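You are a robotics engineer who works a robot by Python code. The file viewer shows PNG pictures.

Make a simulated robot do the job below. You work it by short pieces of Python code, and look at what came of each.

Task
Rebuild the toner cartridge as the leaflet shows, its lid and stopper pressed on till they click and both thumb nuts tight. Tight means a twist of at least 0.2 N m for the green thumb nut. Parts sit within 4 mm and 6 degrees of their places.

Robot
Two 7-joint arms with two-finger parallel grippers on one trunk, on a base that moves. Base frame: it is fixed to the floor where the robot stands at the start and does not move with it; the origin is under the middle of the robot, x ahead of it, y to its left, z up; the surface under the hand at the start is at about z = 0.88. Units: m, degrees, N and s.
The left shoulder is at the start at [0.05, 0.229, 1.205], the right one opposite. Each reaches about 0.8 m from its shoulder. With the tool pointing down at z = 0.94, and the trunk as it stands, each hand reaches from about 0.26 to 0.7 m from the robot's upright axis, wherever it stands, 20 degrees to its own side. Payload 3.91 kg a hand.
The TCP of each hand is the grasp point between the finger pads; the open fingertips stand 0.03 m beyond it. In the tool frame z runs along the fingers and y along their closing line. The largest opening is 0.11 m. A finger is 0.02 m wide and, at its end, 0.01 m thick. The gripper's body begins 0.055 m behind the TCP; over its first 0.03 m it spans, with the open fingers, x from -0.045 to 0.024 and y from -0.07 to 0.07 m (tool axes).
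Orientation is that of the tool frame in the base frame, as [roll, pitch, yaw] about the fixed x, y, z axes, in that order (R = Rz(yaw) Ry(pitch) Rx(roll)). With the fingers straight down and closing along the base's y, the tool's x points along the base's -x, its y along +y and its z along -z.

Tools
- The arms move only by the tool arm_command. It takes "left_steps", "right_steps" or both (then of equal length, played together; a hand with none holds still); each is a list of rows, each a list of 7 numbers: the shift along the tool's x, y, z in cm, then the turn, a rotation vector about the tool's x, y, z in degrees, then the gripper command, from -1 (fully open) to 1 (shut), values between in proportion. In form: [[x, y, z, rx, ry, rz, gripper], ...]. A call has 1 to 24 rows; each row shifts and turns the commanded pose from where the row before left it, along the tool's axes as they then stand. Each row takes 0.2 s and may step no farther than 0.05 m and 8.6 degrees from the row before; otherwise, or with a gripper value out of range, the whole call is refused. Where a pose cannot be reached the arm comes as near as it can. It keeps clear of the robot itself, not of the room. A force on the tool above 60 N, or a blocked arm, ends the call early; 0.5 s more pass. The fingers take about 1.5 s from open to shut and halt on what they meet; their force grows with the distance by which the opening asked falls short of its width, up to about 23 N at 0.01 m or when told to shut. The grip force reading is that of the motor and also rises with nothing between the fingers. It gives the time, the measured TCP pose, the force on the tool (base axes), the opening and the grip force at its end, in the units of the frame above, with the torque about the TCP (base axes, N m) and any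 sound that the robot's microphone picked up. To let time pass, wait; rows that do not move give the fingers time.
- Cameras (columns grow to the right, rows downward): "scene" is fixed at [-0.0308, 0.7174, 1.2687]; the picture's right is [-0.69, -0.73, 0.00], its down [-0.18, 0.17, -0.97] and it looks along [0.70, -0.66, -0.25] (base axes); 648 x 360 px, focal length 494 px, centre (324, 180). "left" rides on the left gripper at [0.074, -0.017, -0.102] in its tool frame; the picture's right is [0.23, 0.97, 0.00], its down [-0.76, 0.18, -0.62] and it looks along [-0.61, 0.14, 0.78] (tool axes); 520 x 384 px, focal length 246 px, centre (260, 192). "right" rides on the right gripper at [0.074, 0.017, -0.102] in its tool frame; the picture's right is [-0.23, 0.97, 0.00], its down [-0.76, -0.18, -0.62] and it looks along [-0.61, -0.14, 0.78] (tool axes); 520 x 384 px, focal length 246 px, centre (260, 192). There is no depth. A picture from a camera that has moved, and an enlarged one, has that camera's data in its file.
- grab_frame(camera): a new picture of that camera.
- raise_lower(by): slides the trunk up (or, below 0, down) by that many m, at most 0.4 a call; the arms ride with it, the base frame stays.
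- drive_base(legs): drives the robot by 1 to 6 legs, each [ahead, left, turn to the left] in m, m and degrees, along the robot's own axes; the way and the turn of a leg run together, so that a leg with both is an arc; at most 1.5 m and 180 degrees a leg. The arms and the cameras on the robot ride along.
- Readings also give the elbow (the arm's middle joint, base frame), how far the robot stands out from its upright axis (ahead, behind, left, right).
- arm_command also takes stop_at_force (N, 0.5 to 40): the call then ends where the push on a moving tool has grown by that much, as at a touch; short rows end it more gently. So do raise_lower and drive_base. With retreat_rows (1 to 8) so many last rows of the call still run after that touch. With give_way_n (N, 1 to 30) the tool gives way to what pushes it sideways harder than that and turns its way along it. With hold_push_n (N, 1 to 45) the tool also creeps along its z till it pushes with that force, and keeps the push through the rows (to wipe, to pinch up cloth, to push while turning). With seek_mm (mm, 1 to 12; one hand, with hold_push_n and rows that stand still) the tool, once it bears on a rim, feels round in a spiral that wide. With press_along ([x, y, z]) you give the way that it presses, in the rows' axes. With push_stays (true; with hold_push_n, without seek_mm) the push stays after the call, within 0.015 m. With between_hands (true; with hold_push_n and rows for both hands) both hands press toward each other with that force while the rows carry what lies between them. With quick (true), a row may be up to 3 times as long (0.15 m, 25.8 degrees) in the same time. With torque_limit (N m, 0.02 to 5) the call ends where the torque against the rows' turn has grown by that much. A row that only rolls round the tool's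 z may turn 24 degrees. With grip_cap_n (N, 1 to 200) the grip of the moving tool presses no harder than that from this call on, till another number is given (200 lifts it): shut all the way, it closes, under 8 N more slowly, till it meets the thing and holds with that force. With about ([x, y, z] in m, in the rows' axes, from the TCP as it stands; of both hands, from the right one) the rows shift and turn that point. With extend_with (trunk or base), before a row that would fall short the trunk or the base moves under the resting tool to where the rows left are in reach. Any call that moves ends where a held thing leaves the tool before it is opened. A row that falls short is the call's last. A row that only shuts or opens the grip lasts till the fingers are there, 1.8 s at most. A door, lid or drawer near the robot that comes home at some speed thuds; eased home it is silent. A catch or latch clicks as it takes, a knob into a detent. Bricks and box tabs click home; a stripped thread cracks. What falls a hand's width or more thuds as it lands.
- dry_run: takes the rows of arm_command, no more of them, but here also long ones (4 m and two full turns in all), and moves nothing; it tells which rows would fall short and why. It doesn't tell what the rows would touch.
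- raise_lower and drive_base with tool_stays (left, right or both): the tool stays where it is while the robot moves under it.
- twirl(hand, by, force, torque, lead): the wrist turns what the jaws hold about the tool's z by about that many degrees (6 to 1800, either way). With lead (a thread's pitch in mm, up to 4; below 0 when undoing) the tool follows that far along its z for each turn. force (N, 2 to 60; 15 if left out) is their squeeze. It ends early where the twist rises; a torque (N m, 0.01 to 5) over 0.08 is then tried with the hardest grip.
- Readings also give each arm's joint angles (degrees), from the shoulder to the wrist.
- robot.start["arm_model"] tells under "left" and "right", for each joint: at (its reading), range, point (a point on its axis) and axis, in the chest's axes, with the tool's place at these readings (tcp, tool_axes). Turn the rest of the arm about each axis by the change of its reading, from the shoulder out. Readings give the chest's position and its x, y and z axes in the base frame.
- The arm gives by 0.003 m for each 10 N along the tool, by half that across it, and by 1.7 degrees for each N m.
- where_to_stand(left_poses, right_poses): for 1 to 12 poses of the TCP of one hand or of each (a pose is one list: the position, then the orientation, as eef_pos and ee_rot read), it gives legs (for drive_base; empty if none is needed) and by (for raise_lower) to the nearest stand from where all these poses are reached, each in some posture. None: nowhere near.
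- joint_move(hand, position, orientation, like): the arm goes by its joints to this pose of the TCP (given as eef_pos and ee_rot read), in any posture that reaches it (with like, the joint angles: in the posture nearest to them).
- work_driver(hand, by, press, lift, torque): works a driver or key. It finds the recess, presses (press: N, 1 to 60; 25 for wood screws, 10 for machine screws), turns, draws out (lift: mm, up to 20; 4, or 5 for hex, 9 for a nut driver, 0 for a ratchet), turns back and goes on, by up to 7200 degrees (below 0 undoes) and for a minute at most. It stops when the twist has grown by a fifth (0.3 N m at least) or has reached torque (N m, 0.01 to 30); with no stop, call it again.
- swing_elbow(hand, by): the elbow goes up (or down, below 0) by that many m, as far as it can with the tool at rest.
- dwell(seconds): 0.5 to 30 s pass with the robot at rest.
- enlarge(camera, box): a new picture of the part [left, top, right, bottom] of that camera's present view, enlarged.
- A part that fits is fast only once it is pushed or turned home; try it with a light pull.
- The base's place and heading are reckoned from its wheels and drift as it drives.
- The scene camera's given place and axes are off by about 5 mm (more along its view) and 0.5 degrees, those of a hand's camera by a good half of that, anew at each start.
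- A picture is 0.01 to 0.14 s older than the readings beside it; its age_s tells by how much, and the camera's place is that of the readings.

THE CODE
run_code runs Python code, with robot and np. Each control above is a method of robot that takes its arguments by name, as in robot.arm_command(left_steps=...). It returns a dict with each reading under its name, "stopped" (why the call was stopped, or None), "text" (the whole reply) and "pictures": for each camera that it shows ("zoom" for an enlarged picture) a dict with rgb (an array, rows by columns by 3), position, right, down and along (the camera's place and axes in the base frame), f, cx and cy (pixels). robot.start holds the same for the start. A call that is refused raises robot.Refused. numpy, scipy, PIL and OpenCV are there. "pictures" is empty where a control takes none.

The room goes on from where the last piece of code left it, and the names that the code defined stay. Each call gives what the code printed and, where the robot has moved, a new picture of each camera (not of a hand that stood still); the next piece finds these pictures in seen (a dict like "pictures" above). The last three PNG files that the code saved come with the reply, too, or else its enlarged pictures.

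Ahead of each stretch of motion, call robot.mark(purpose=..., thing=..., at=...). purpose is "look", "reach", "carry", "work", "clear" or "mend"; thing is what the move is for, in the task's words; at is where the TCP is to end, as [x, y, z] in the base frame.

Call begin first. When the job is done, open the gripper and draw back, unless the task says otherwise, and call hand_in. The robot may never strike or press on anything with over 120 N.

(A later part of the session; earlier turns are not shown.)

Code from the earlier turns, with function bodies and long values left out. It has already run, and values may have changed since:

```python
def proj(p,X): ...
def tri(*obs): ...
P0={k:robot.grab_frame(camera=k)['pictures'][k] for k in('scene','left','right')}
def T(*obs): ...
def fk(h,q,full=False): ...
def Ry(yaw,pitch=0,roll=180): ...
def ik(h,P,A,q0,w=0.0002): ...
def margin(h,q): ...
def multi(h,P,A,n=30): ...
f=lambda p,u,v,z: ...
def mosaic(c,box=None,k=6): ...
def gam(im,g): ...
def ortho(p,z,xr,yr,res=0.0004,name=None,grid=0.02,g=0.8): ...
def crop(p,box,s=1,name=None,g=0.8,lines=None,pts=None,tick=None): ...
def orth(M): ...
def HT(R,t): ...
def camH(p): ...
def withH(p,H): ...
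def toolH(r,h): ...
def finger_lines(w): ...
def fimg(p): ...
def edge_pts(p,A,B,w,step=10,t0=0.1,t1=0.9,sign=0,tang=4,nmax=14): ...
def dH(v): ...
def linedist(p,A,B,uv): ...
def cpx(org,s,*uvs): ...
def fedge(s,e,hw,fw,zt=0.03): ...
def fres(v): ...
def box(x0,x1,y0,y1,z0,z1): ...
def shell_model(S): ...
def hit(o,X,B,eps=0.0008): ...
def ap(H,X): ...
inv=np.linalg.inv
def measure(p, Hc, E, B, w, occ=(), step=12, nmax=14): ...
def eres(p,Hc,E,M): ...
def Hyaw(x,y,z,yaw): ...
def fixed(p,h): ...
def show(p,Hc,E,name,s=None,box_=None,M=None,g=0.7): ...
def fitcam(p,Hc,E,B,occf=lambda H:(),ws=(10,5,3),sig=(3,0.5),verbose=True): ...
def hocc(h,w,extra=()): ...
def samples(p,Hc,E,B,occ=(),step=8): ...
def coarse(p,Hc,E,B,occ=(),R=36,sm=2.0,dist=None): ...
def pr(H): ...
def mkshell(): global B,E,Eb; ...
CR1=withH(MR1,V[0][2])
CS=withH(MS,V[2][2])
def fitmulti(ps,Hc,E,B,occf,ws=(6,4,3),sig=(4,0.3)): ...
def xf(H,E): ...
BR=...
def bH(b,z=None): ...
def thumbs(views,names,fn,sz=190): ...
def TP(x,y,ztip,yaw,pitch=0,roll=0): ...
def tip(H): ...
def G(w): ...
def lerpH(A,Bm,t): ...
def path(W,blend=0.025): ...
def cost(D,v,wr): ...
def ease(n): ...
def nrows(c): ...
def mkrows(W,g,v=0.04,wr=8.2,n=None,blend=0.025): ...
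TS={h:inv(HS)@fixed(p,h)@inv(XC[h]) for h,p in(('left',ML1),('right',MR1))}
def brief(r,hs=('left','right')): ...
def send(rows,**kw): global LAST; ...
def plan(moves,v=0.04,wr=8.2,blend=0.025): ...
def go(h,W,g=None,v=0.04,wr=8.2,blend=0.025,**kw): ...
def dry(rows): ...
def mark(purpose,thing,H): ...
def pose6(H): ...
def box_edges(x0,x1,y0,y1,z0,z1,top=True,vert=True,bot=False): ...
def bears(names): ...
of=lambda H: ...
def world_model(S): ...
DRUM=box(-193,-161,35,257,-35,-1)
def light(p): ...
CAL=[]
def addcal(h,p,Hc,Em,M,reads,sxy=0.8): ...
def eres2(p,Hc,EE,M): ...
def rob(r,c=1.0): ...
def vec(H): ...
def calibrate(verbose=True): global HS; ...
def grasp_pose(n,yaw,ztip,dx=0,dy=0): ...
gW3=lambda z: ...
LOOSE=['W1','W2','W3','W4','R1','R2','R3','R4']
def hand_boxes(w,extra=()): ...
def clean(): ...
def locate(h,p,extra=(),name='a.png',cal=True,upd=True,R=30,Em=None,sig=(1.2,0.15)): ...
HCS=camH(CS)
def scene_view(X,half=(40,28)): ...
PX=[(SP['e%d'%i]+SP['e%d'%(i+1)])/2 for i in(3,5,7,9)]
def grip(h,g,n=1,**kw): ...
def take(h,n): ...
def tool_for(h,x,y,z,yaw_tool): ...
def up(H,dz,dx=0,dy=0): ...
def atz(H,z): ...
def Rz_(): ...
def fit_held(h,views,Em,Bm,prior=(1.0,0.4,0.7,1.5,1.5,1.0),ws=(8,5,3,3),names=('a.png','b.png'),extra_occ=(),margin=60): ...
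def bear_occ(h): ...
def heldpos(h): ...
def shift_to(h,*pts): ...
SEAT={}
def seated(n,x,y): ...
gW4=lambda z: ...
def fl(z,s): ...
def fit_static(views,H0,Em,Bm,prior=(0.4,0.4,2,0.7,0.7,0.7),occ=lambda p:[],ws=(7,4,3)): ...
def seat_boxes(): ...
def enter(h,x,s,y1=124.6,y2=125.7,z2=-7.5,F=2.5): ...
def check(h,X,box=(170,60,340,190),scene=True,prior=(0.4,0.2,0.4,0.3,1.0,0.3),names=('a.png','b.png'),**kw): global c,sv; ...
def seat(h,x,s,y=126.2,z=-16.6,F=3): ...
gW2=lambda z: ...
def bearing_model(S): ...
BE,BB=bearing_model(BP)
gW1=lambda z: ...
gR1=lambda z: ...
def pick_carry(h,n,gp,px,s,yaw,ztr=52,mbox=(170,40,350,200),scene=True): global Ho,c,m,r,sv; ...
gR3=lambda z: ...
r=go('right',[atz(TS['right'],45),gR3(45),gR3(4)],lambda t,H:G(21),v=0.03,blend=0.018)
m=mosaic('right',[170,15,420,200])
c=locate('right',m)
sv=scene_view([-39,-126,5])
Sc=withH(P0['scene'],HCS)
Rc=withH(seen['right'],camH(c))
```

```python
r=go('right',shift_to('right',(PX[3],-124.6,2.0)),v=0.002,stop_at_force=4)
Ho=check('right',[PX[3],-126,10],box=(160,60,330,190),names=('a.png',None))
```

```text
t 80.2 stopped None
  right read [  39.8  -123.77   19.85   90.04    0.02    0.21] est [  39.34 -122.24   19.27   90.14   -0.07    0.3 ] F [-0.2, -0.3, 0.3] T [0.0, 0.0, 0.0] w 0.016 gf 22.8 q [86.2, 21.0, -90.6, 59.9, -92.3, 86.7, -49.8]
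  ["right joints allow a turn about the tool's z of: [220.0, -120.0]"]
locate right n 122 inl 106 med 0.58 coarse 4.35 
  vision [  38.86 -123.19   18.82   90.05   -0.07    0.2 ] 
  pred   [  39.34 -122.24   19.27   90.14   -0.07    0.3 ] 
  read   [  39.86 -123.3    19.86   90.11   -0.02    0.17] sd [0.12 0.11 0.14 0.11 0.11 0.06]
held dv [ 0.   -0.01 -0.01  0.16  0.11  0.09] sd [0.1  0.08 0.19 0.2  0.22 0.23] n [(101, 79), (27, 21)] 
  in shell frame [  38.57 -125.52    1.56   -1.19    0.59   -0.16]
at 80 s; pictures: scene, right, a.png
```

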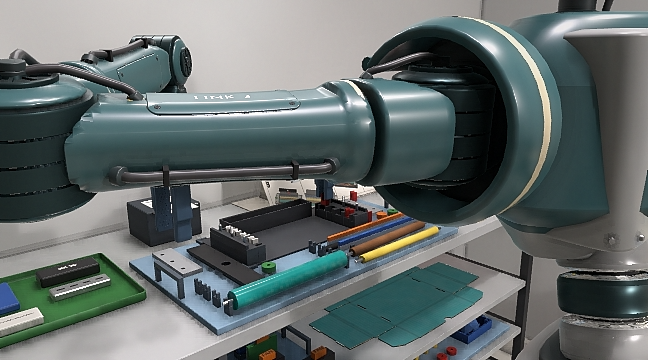

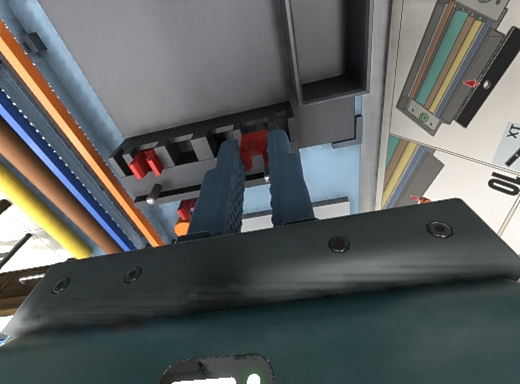

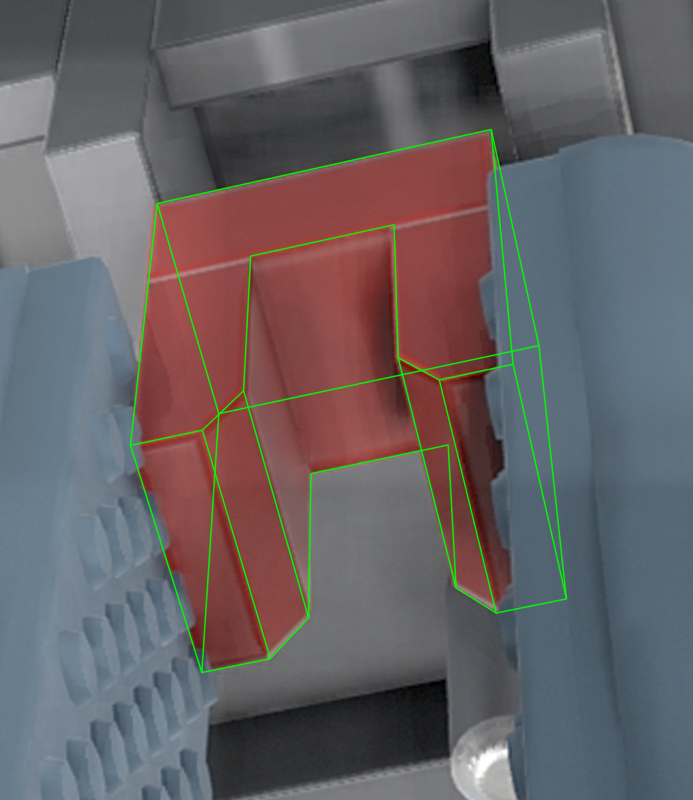

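```python
r=go('right',shift_to('right',(39.05,-125.4,1.0),(39.05,-125.4,-1.5),(39.05,-125.9,-7.5)),v=0.0015,blend=0.0003,stop_at_force=4)
Ho=check('right',[PX[3],-126,5],box=(160,60,330,190),names=('a.png',None))
```

```text
t 81.6 stopped stopped in row 5 (right hand): the force on the tool changed by as much as was asked; the commanded pose now lies on the row's line, as far along as the tool got
  right read [  40.03 -122.47   17.45   90.14   -0.08    0.21] est [  39.34 -123.57    9.76   90.05   -0.07    0.2 ] F [-0.8, -0.6, 0.0] T [-0.02, 0.03, -0.02] w 0.016 gf 22.9 q [86.0, 20.8, -90.6, 59.4, -92.4, 86.4, -50.1]
  ["right joints allow a turn about the tool's z of: [220.0, -120.0]", "stopped in row 5 (right hand): the force on the tool changed by as much as was asked; the commanded pose now lies on the row's line, as far along as the tool got"]
locate right n 107 inl 96 med 0.55 coarse 4.59 
  vision [  39.72 -122.69   16.4    90.06   -0.03    0.22] 
  pred   [  39.34 -123.57    9.76   90.05   -0.07    0.2 ] 
  read   [  39.74 -122.8    17.18   90.15   -0.01    0.21] sd [0.12 0.11 0.16 0.12 0.11 0.06]
held dv [ 0.11 -0.03 -0.18  0.11  0.15  0.07] sd [0.1  0.08 0.2  0.19 0.22 0.22] n [(102, 78), (24, 18)] 
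  in shell frame [  39.38 -124.92   -0.68   -1.07    0.74   -0.22]
at 82 s; pictures: scene, a.png
```

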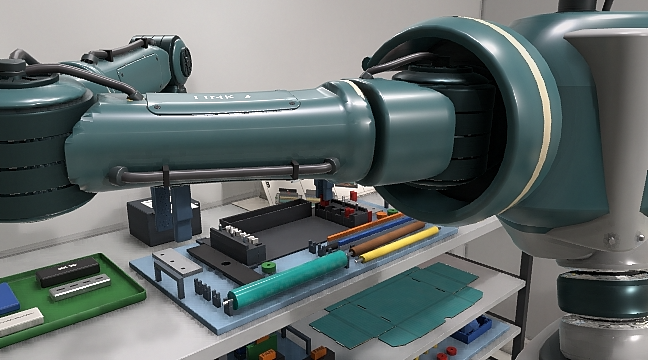

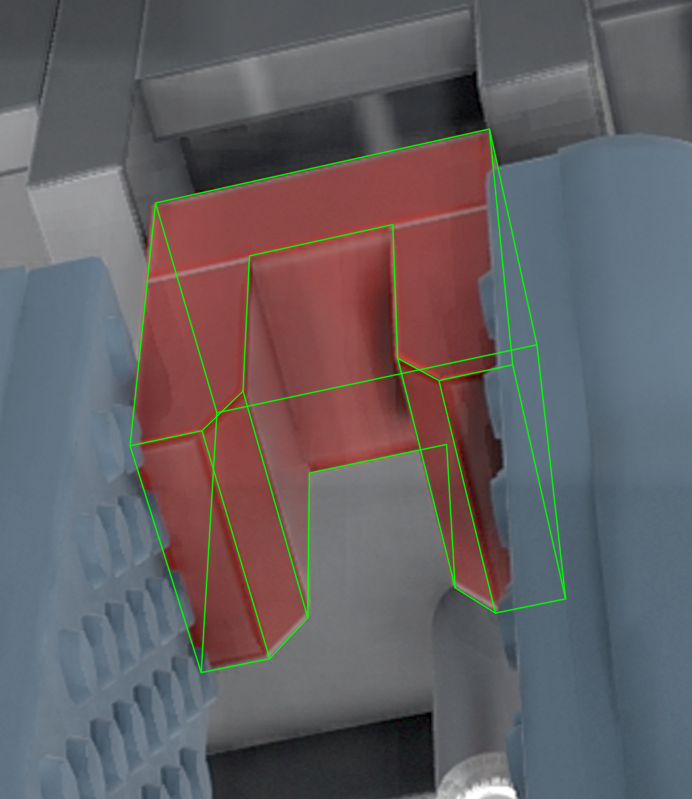

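```python
r=go('right',shift_to('right',(39.0,-125.0,-0.9),(39.0,-125.2,-3),(39.0,-126.0,-7.5)),v=0.0015,blend=0.0003,stop_at_force=4.5)
Ho=check('right',[PX[3],-126,5],box=(160,60,330,190),names=('a.png','b.png'))
```

```text
t 83.1 stopped None
  right read [  40.32 -124.81   11.05   90.14    0.02    0.11] est [  39.34 -123.77    9.58   90.06   -0.03    0.22] F [-1.1, 1.2, 0.2] T [0.06, 0.04, 0.03] w 0.016 gf 22.9 q [85.3, 21.0, -90.8, 59.3, -92.6, 85.7, -50.4]
  ["right joints allow a turn about the tool's z of: [220.0, -120.0]"]
locate right n 111 inl 97 med 0.73 coarse 4.63 
  vision [  39.68 -124.56    9.24   90.16   -0.      0.09] 
  pred   [  39.34 -123.77    9.58   90.06   -0.03    0.22] 
  read   [  40.44 -124.49   10.53   90.18    0.03    0.08] sd [0.11 0.09 0.14 0.12 0.12 0.06]
held dv [ 0.06 -0.08 -0.12  0.22  0.1  -0.12] sd [0.1  0.07 0.2  0.19 0.22 0.22] n [(100, 74), (21, 19)] 
  in shell frame [  39.26 -126.68   -7.73   -0.83    0.99    0.  ]
at 83 s; pictures: scene, right, a.png, b.png
```

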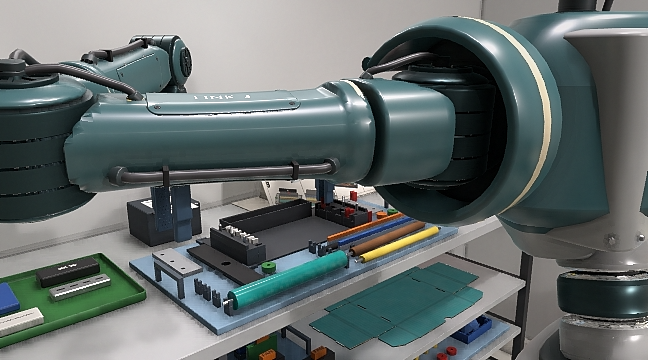

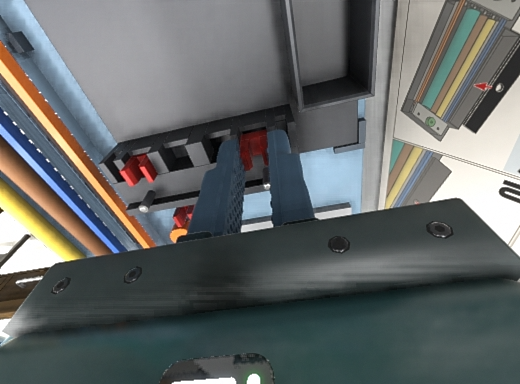

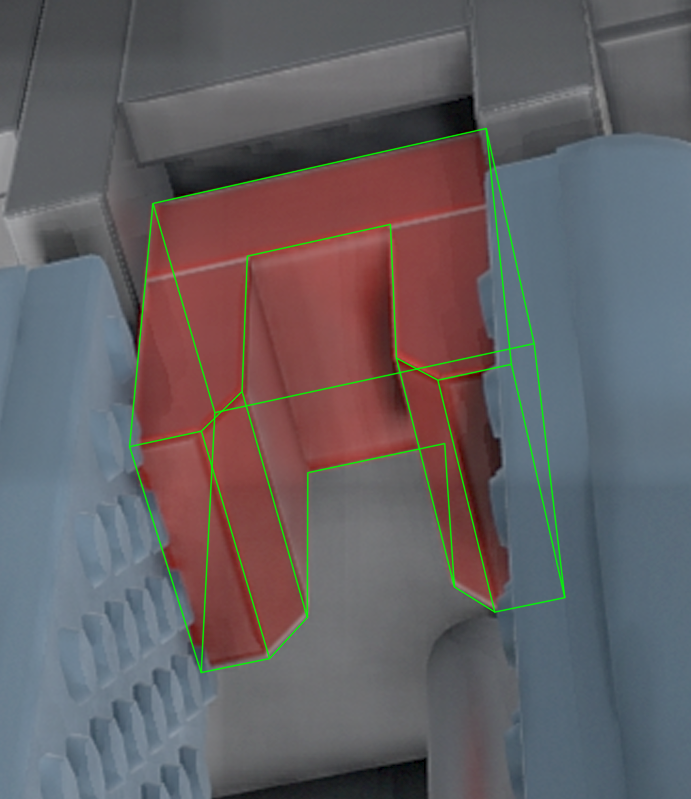

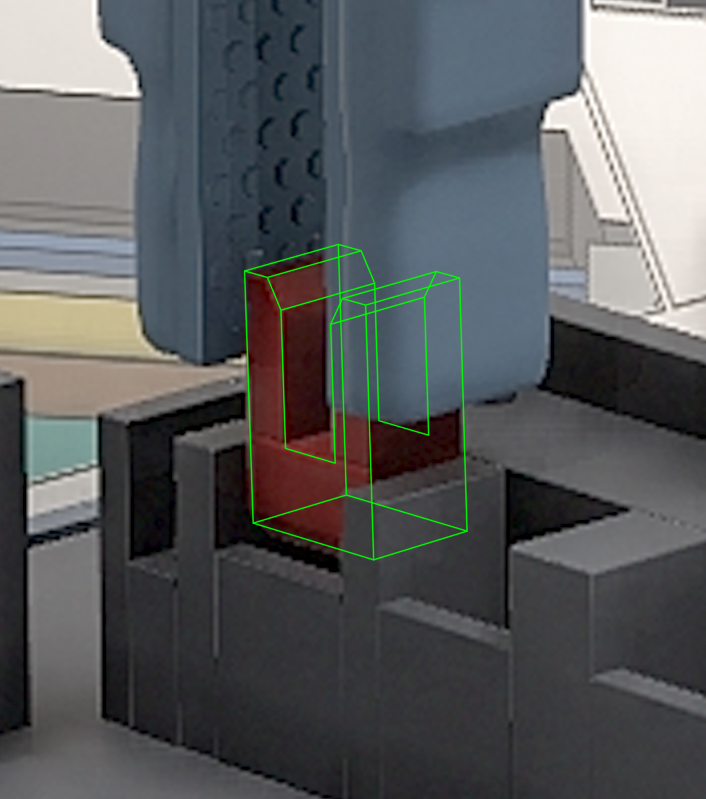

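```python
r=go('right',shift_to('right',(38.9,-126.4,-9),(38.9,-126.4,-15.9)),v=0.0018,blend=0.0005,stop_at_force=4.5)
assert not r['stopped']
mark("clear","red bearing",up(TS['right'],40))
r=grip('right',G(21));seated('R3',PX[3],-126.1);XOCC=[DRUM]+seat_boxes()
gR4=lambda z:grasp_pose('R4',BR['R4'][2]+180,z,0)
mark("reach","red bearing (far right corner)",gR4(-17))
rows=plan({'right':([atz(TS['right'],50),gR4(45),gR4(8)],lambda t,H:G(21) if t<0.3 else G(18))},v=0.03,blend=0.02);dry(rows)
r=send(rows)
m=mosaic('right',[170,15,400,200]);LOOSE.remove('R4');c=locate('right',m,R=15);LOOSE.append('R4')
sv=scene_view([98,-278,-10]);crop(sv,[100,40,380,296],3.2,'b.png',lines=xf(bH(BR['R4']),BE),g=0.6);
crop(c,[300,400,800,1000],1.6,'c.png',lines=xf(bH(BR['R4']),BE));
```

```text
t 84.6 stopped None
  right read [  38.26 -124.41    2.85   90.14   -0.08    0.21] est [  39.32 -124.28    1.07   90.16   -0.      0.09] F [0.4, -0.4, -0.1] T [0.03, 0.0, -0.02] w 0.016 gf 22.8 q [84.7, 20.9, -91.1, 59.3, -93.0, 85.0, -50.2]
  ["right joints allow a turn about the tool's z of: [220.0, -120.0]"]
t 85.1 stopped None
  right read [  38.26 -124.31    2.75   90.14   -0.08    0.21] est [  39.32 -124.28    1.07   90.16   -0.      0.09] F [-0.5, 0.9, -0.5] T [0.0, 0.01, -0.01] w 0.0214 gf 0.1 q [84.6, 20.9, -91.1, 59.3, -93.0, 85.0, -50.2]
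  ["right joints allow a turn about the tool's z of: [220.0, -120.0]"]
13 rows: every row is in reach
t 88.2 stopped None
  right read [  97.36 -279.06    9.47  166.94    0.02    0.08] est [  98.42 -278.64    8.    166.81    0.      0.  ] F [-0.3, -0.2, 0.1] T [-0.03, -0.01, 0.0] w 0.0181 gf 0.0 q [85.1, 20.6, -89.3, 26.6, -91.1, 85.3, -159.6]
  ["right joints allow a turn about the tool's z of: [330.0, -10.0]"]
locate right n 33 inl 32 med 0.09 coarse 5.01 
  vision [  96.38 -278.38    9.    166.98   -0.03    0.03] 
  pred   [  98.42 -278.64    8.    166.81    0.      0.  ] 
  read   [  97.95 -278.94    9.9   166.98   -0.02    0.07] sd [0.58 0.28 1.05 0.14 0.14 0.08]
at 88 s; pictures: scene, right, a.png, b.png, c.png
```

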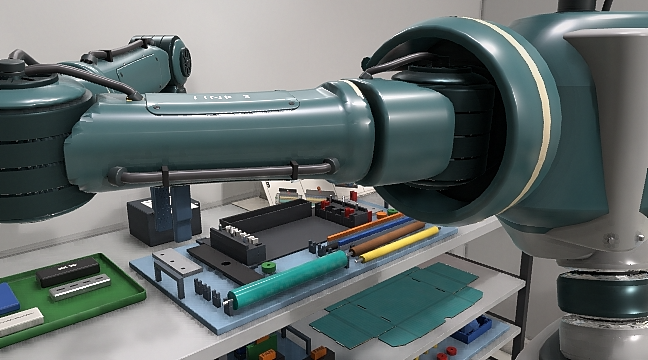

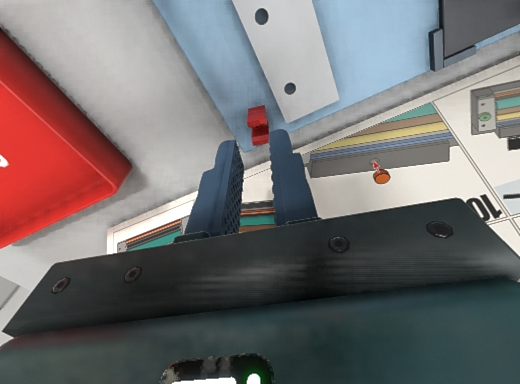

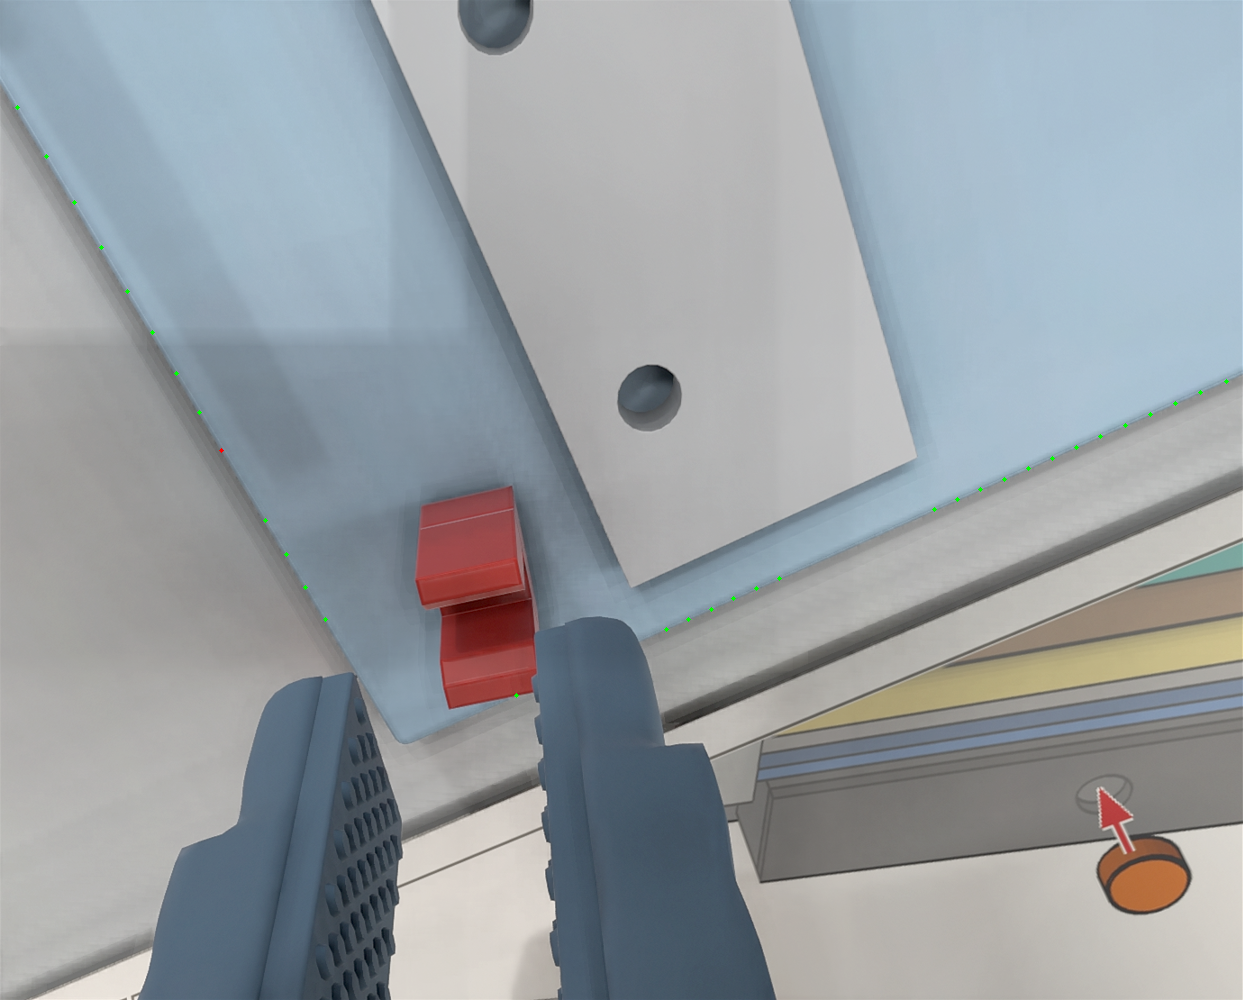

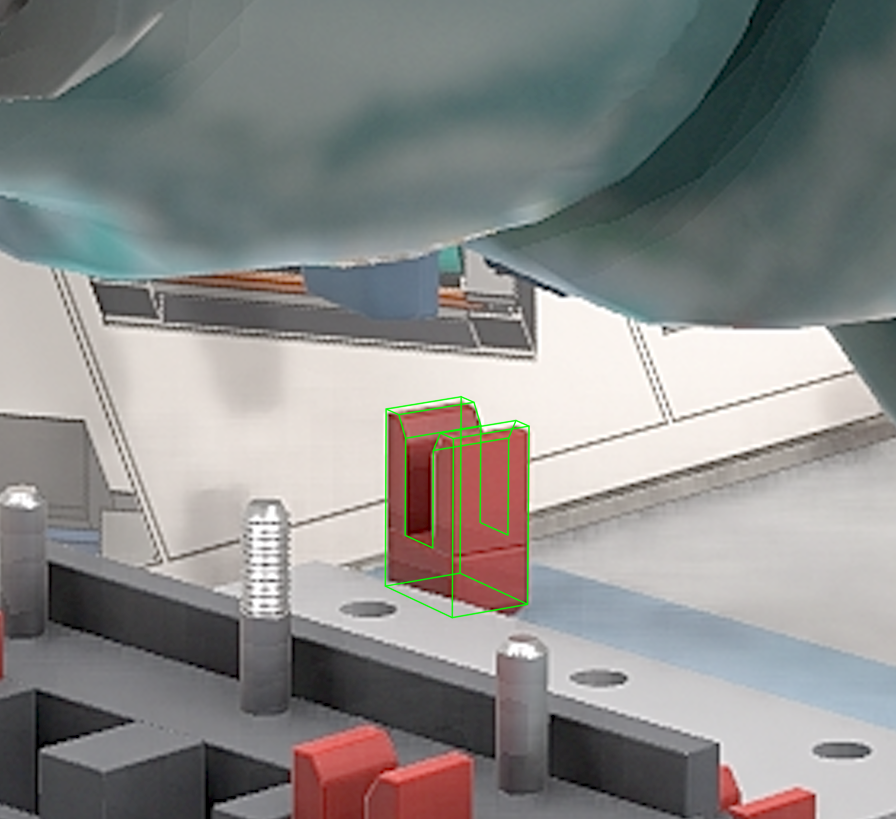

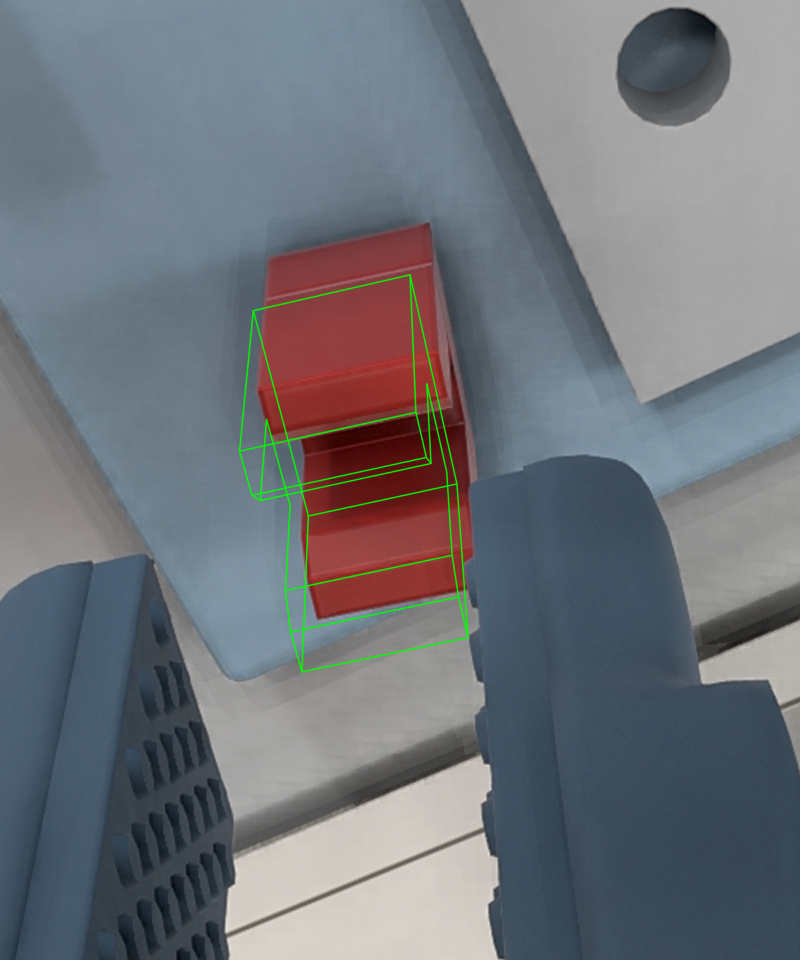

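```python
CAL.pop()
Ho=fit_static([c,sv],bH([94.6,-275.3,-13]),BE,BB,prior=(3,3,0.3,0.2,0.2,4),occ=lambda p:[(inv(TS['right']),hand_boxes(0.018))],ws=(14,9,5,3))
crop(c,[300,400,800,1000],1.6,'d.png',lines=xf(Ho,BE));
BR['R4']=np.array([Ho[0,3]*1000,Ho[1,3]*1000,pr(Ho)[5]]);print(BR['R4'])
```

```text
static [  95.39 -275.76  -34.93   -0.1    -0.23  -13.99] sd [0.1  0.05 0.17 0.14 0.16 0.26] n [(129, 106), (47, 39)]
[  95.3907 -275.7551  -13.99  ]
at 88 s; pictures: d.png
```

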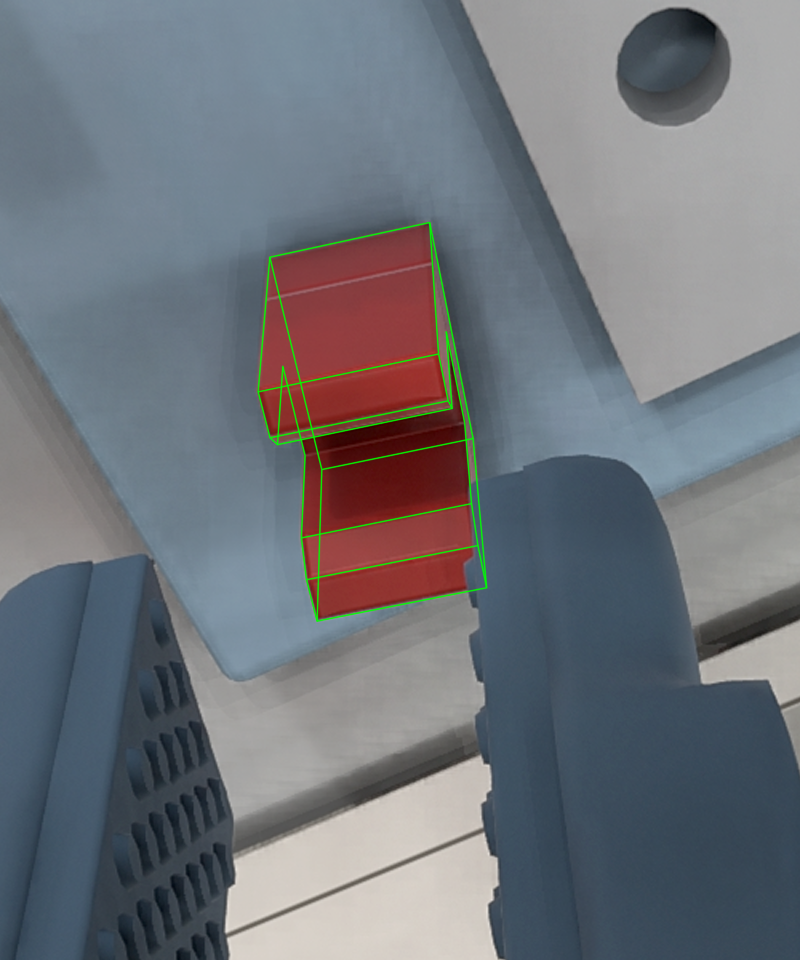

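```python
pick_carry('right','R4',gR4,PX[2],-1,180,ztr=60,mbox=(180,20,350,200))
```

```text
t 89.8 stopped None
  right read [  98.21 -275.85  -19.13  166.14   -0.18    0.08] est [  95.39 -275.76  -17.    166.01    0.      0.  ] F [0.0, -0.2, 1.1] T [0.0, 0.0, 0.01] w 0.0181 gf 0.1 q [82.6, 18.5, -89.3, 23.2, -91.1, 82.6, -160.0]
  ["right joints allow a turn about the tool's z of: [330.0, -10.0]"]
held [  0.     0.    48.18 180.     0.   180.  ]
t 90.3 stopped None
  right read [  97.82 -276.26  -18.93  166.04   -0.18    0.08] est [  95.39 -275.76  -17.    166.01    0.      0.  ] F [-0.1, -0.2, 0.8] T [-0.01, 0.01, 0.0] w 0.0114 gf 22.8 q [82.6, 18.8, -89.4, 23.7, -91.2, 82.6, -159.9]
  ["right joints allow a turn about the tool's z of: [330.0, -10.0]"]
t 92.8 stopped None
  right read [  18.19 -125.15   24.26  179.94   -0.09    0.28] est [  16.   -124.4    22.18  180.      0.      0.  ] F [0.6, 0.2, -0.1] T [0.0, -0.04, -0.01] w 0.0114 gf 23.4 q [86.1, 25.2, -89.9, 68.7, -92.8, 87.0, -135.1]
  ["right joints allow a turn about the tool's z of: [310.0, -30.0]"]
locate right n 138 inl 123 med 0.33 coarse 3.67 
  vision [  16.91 -124.72   23.06  179.96    0.      0.16] 
  pred   [  16.   -124.4    22.18  180.      0.      0.  ] 
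  read   [  17.9  -125.18   24.6   179.98   -0.09    0.25] sd [0.08 0.11 0.14 0.1  0.08 0.06]
held dv [ 1.04 -0.37 -1.43  0.49  0.68 -0.02] sd [0.12 0.07 0.22 0.19 0.17 0.25] n [(101, 72), (28, 24)] 
  in shell frame [  15.92 -125.09    6.31   -0.49    0.52   -0.03]
at 93 s; pictures: scene, right, c.png, a.png, b.png
```

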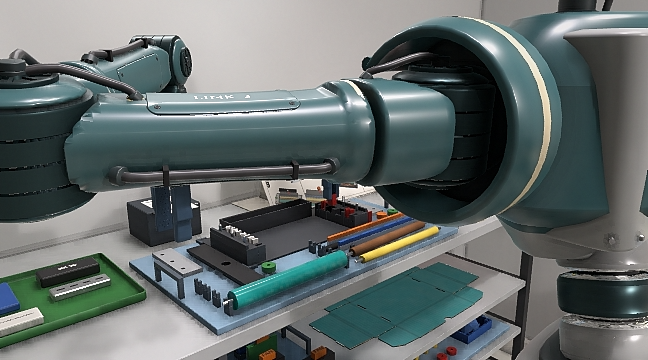

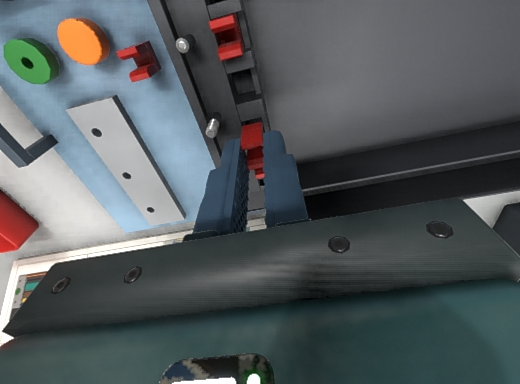

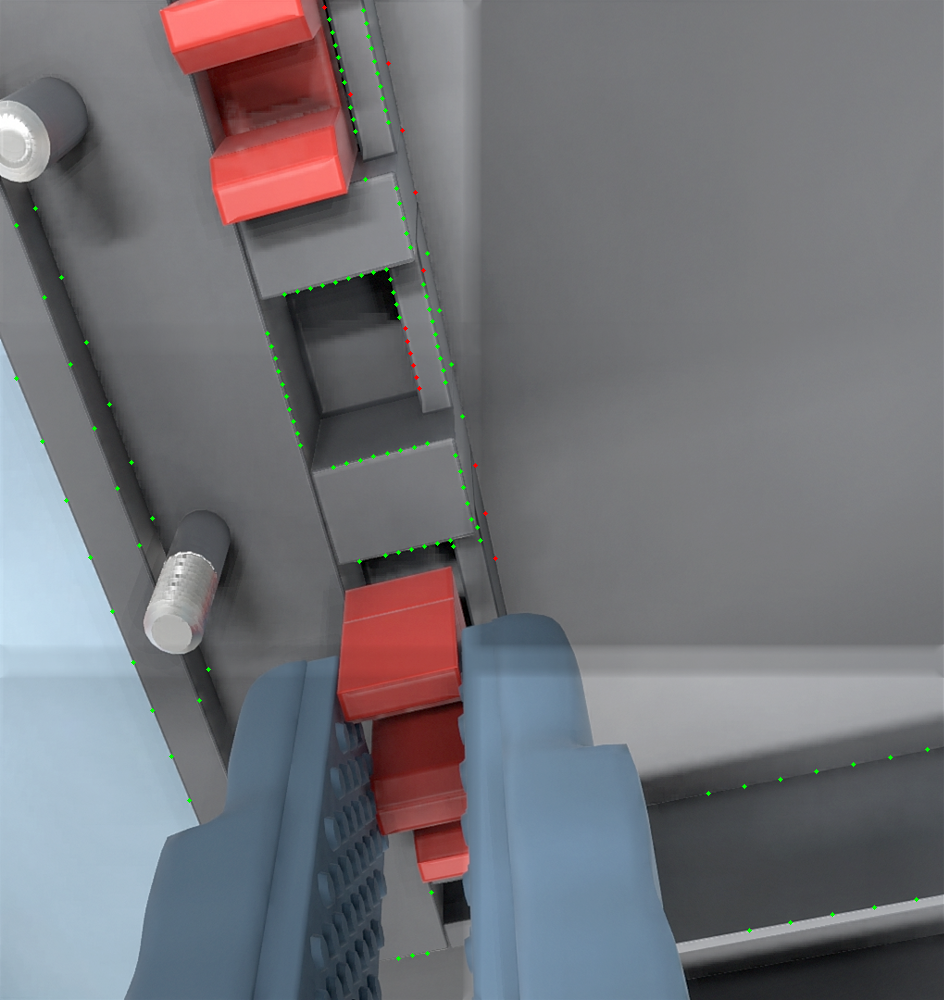

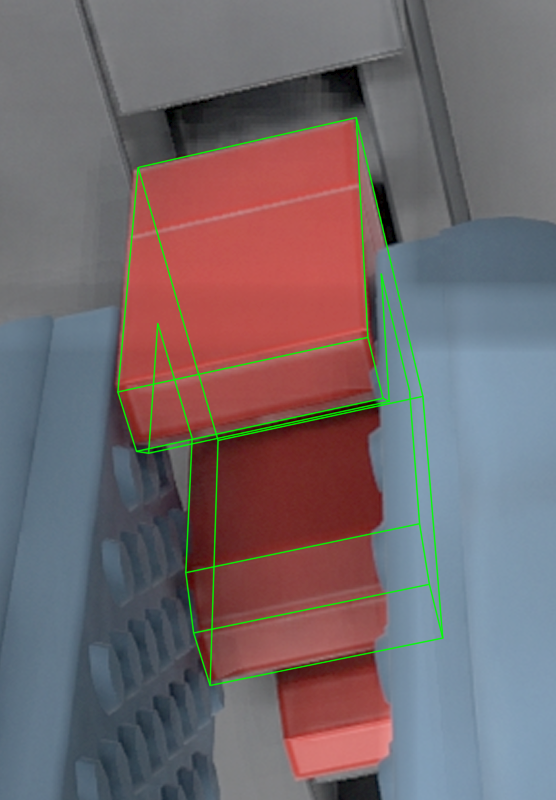

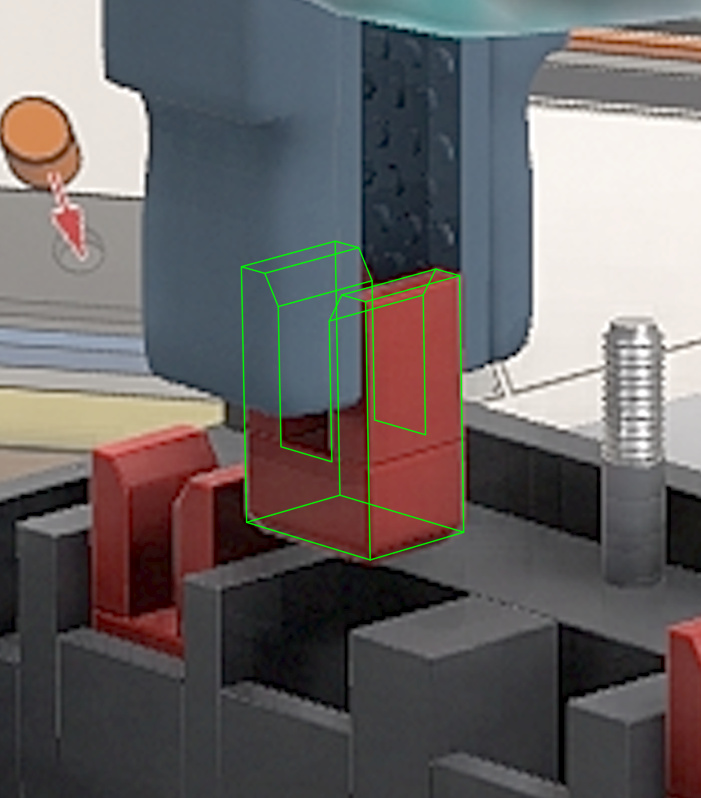

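```python
r=go('right',shift_to('right',(PX[2],-125.0,1.8)),v=0.002,stop_at_force=4)
Ho=check('right',[PX[2],-126,10],box=(190,50,360,185),names=('a.png',None),prior=(0.5,0.2,0.6,0.3,1.5,0.3))
```

```text
t 93.7 stopped None
  right read [  19.67 -124.72   16.96  179.94   -0.09    0.28] est [  16.99 -124.63   18.55  179.96    0.      0.16] F [-0.2, 0.4, -0.1] T [0.01, 0.0, -0.01] w 0.0114 gf 23.1 q [85.7, 24.9, -90.0, 68.1, -93.1, 86.5, -135.4]
  ["right joints allow a turn about the tool's z of: [310.0, -30.0]"]
locate right n 98 inl 90 med 0.33 coarse 3.39 
  vision [  18.18 -124.15   18.1   179.95   -0.01    0.2 ] 
  pred   [  16.99 -124.63   18.55  179.96    0.      0.16] 
  read   [  19.19 -124.8    17.81  180.01   -0.1     0.26] sd [0.08 0.11 0.18 0.1  0.09 0.09]
held dv [ 0.01 -0.06 -0.01  0.18  0.02  0.08] sd [0.11 0.06 0.22 0.17 0.15 0.21] n [(103, 79), (25, 23)] 
  in shell frame [  17.18 -124.58    1.36   -0.66    0.5    -0.12]
at 94 s; pictures: scene, right, a.png
```

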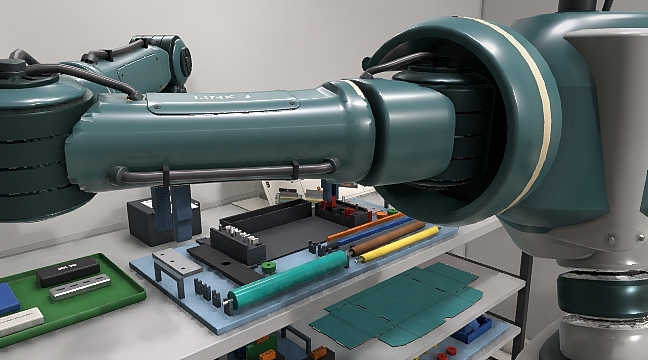

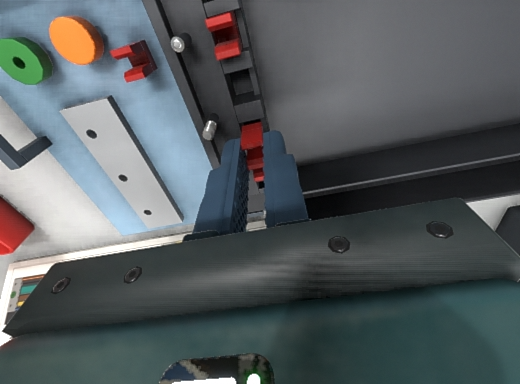

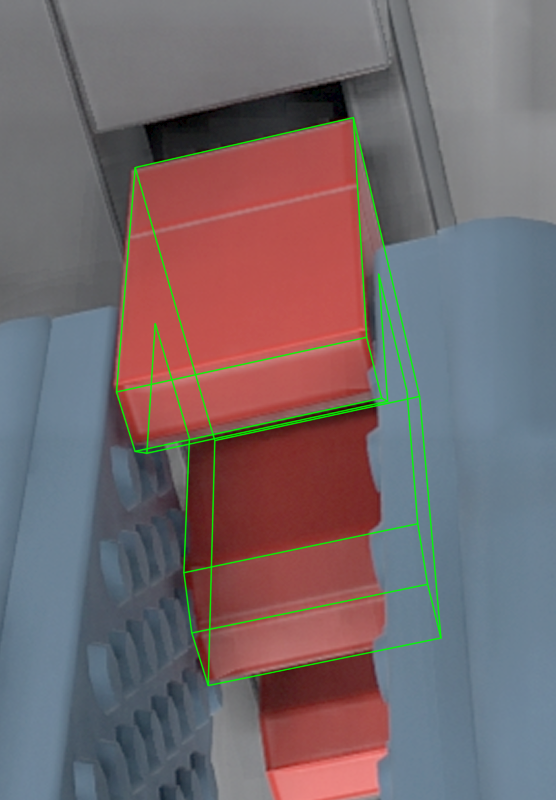

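```python
r=go('right',shift_to('right',(PX[2],-124.8,1.0)),v=0.002)
Ho=check('right',[PX[2],-126,10],box=(190,50,360,185),names=('a.png',None),prior=(0.5,0.2,0.6,0.3,1.5,0.3))
```

```text
t 94.1 stopped None
  right read [  17.15 -123.67   17.36  179.94   -0.09    0.28] est [  16.99 -124.37   17.75  179.95   -0.01    0.2 ] F [0.1, 0.1, 0.3] T [-0.01, 0.01, -0.01] w 0.0114 gf 22.9 q [85.6, 25.1, -90.1, 68.6, -93.2, 86.4, -135.1]
  ["right joints allow a turn about the tool's z of: [310.0, -30.0]"]
locate right n 84 inl 77 med 0.39 coarse 3.49 
  vision [  16.92 -124.1    17.11  179.95   -0.01    0.22] 
  pred   [  16.99 -124.37   17.75  179.95   -0.01    0.2 ] 
  read   [  17.38 -124.06   17.57  180.01   -0.11    0.27] sd [0.08 0.12 0.2  0.11 0.09 0.1 ]
held dv [-0.04 -0.02  0.12  0.03  0.04  0.06] sd [0.11 0.06 0.22 0.17 0.15 0.2 ] n [(110, 80), (25, 20)] 
  in shell frame [  15.97 -124.54    0.24   -0.69    0.52   -0.18]
at 94 s; pictures: scene, a.png
```

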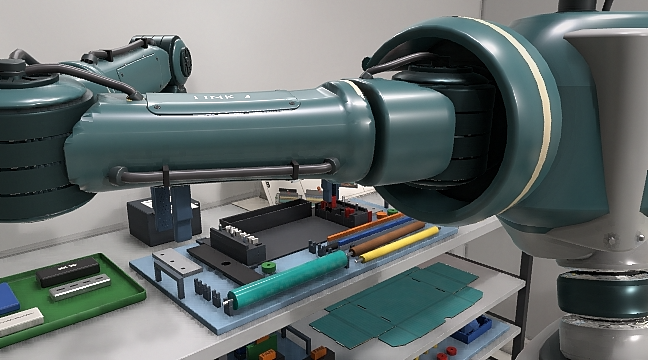

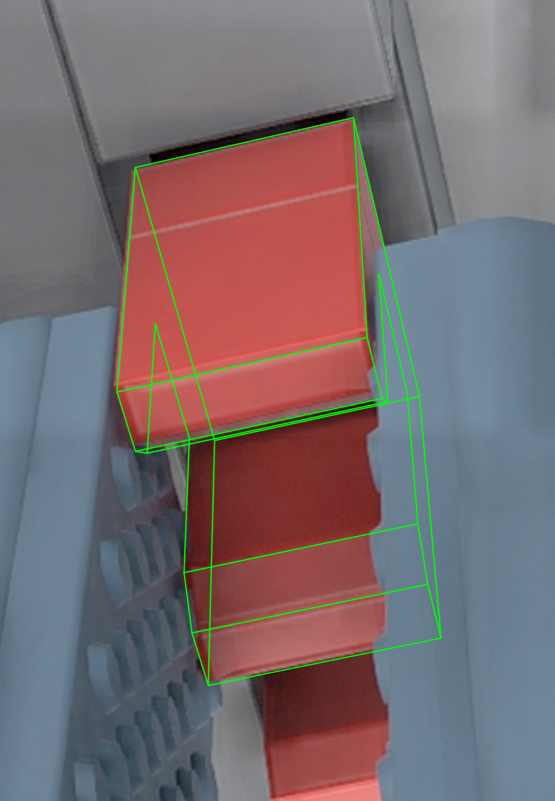

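```python
r=go('right',shift_to('right',(15.9,-124.7,-2),(15.8,-125.9,-7.3)),v=0.0016,blend=0.0004,stop_at_force=4.5)
Ho=check('right',[PX[2],-126,5],box=(190,50,360,185),names=('a.png',None))
```

```text
t 95.8 stopped None
  right read [  18.31 -126.75    9.86  179.94   -0.09    0.28] est [  16.75 -125.45    9.57  179.95   -0.01    0.22] F [0.3, 0.6, 0.5] T [-0.01, 0.0, -0.02] w 0.0114 gf 22.8 q [84.9, 25.2, -90.3, 68.3, -93.5, 85.7, -135.4]
  ["right joints allow a turn about the tool's z of: [310.0, -30.0]"]
locate right n 91 inl 81 med 0.34 coarse 3.22 
  vision [  17.42 -126.08   10.1   179.94    0.03    0.19] 
  pred   [  16.75 -125.45    9.57  179.95   -0.01    0.22] 
  read   [  18.51 -126.64   10.15  179.97   -0.07    0.28] sd [0.08 0.11 0.18 0.1  0.09 0.09]
held dv [ 0.34  0.05 -0.16 -0.03  0.53  0.02] sd [0.18 0.06 0.21 0.17 0.32 0.2 ] n [(98, 79), (23, 19)] 
  in shell frame [  16.12 -126.5    -6.62   -0.7     1.08   -0.21]
at 96 s; pictures: scene, right, a.png
```

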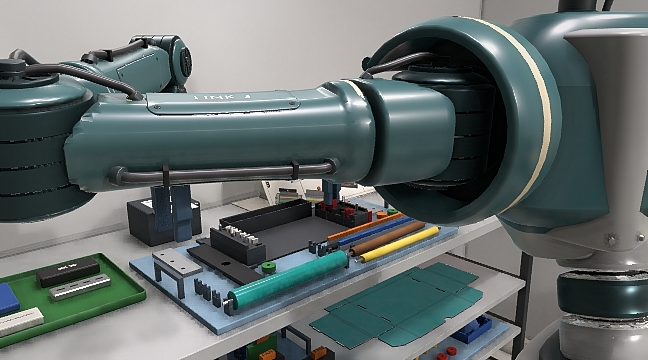

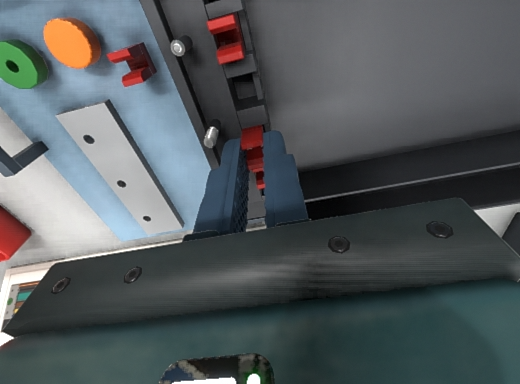

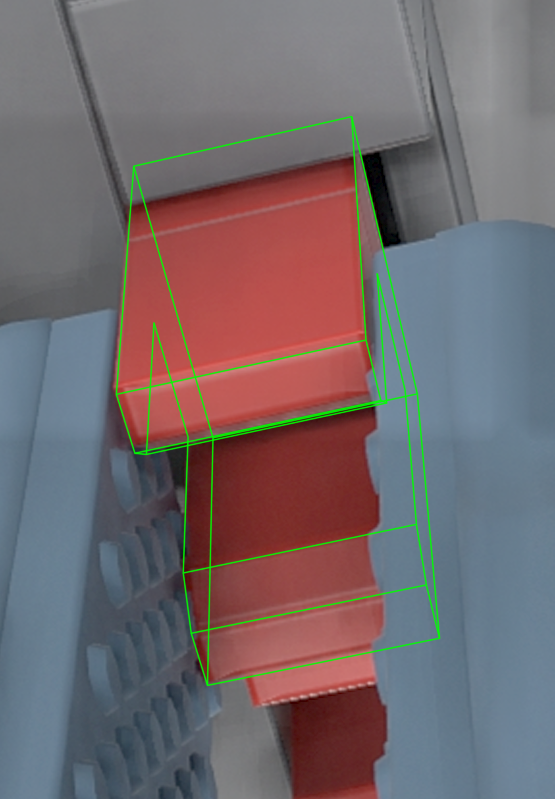

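```python
r=go('right',shift_to('right',(15.9,-126.3,-9),(15.9,-126.3,-15.6)),v=0.0018,blend=0.0005,stop_at_force=4.5)
assert not r['stopped']
m=mosaic('right',[0,0,300,240]);CRp=locate('right',m,bear_occ('right'),name=None)
crop(CRp,[0,0,1100,800],1.1,'a.png')
u,v=proj(CS,[-0.05,-0.235,-0.02]);crop(CS,[u-130,v-80,u+130,v+80],4.5,'b.png');print(u,v)
ortho(CRp,-0.015,(-0.08,-0.01),(-0.28,-0.17),0.0001,'c.png',grid=0.01);
```

```text
t 97.4 stopped None
  right read [  17.69 -125.86    1.86  179.94   -0.09    0.28] est [  17.2  -125.89    1.11  179.94    0.03    0.19] F [1.2, -0.4, 2.9] T [-0.03, 0.01, -0.01] w 0.0114 gf 23.0 q [84.2, 25.0, -90.6, 68.1, -93.9, 84.9, -135.4]
  ["right joints allow a turn about the tool's z of: [310.0, -30.0]"]
locate right n 243 inl 189 med 0.58 coarse 3.54 
  vision [  17.48 -125.74    1.79  179.85   -0.01    0.28] 
  pred   [  17.2  -125.89    1.11  179.94    0.03    0.19] 
  read   [  17.35 -125.36    2.45  179.96   -0.07    0.25] sd [0.06 0.03 0.11 0.04 0.06 0.02]
1595.8392523238122 249.47557491549128
at 97 s; pictures: scene, right, a.png, b.png, c.png
```

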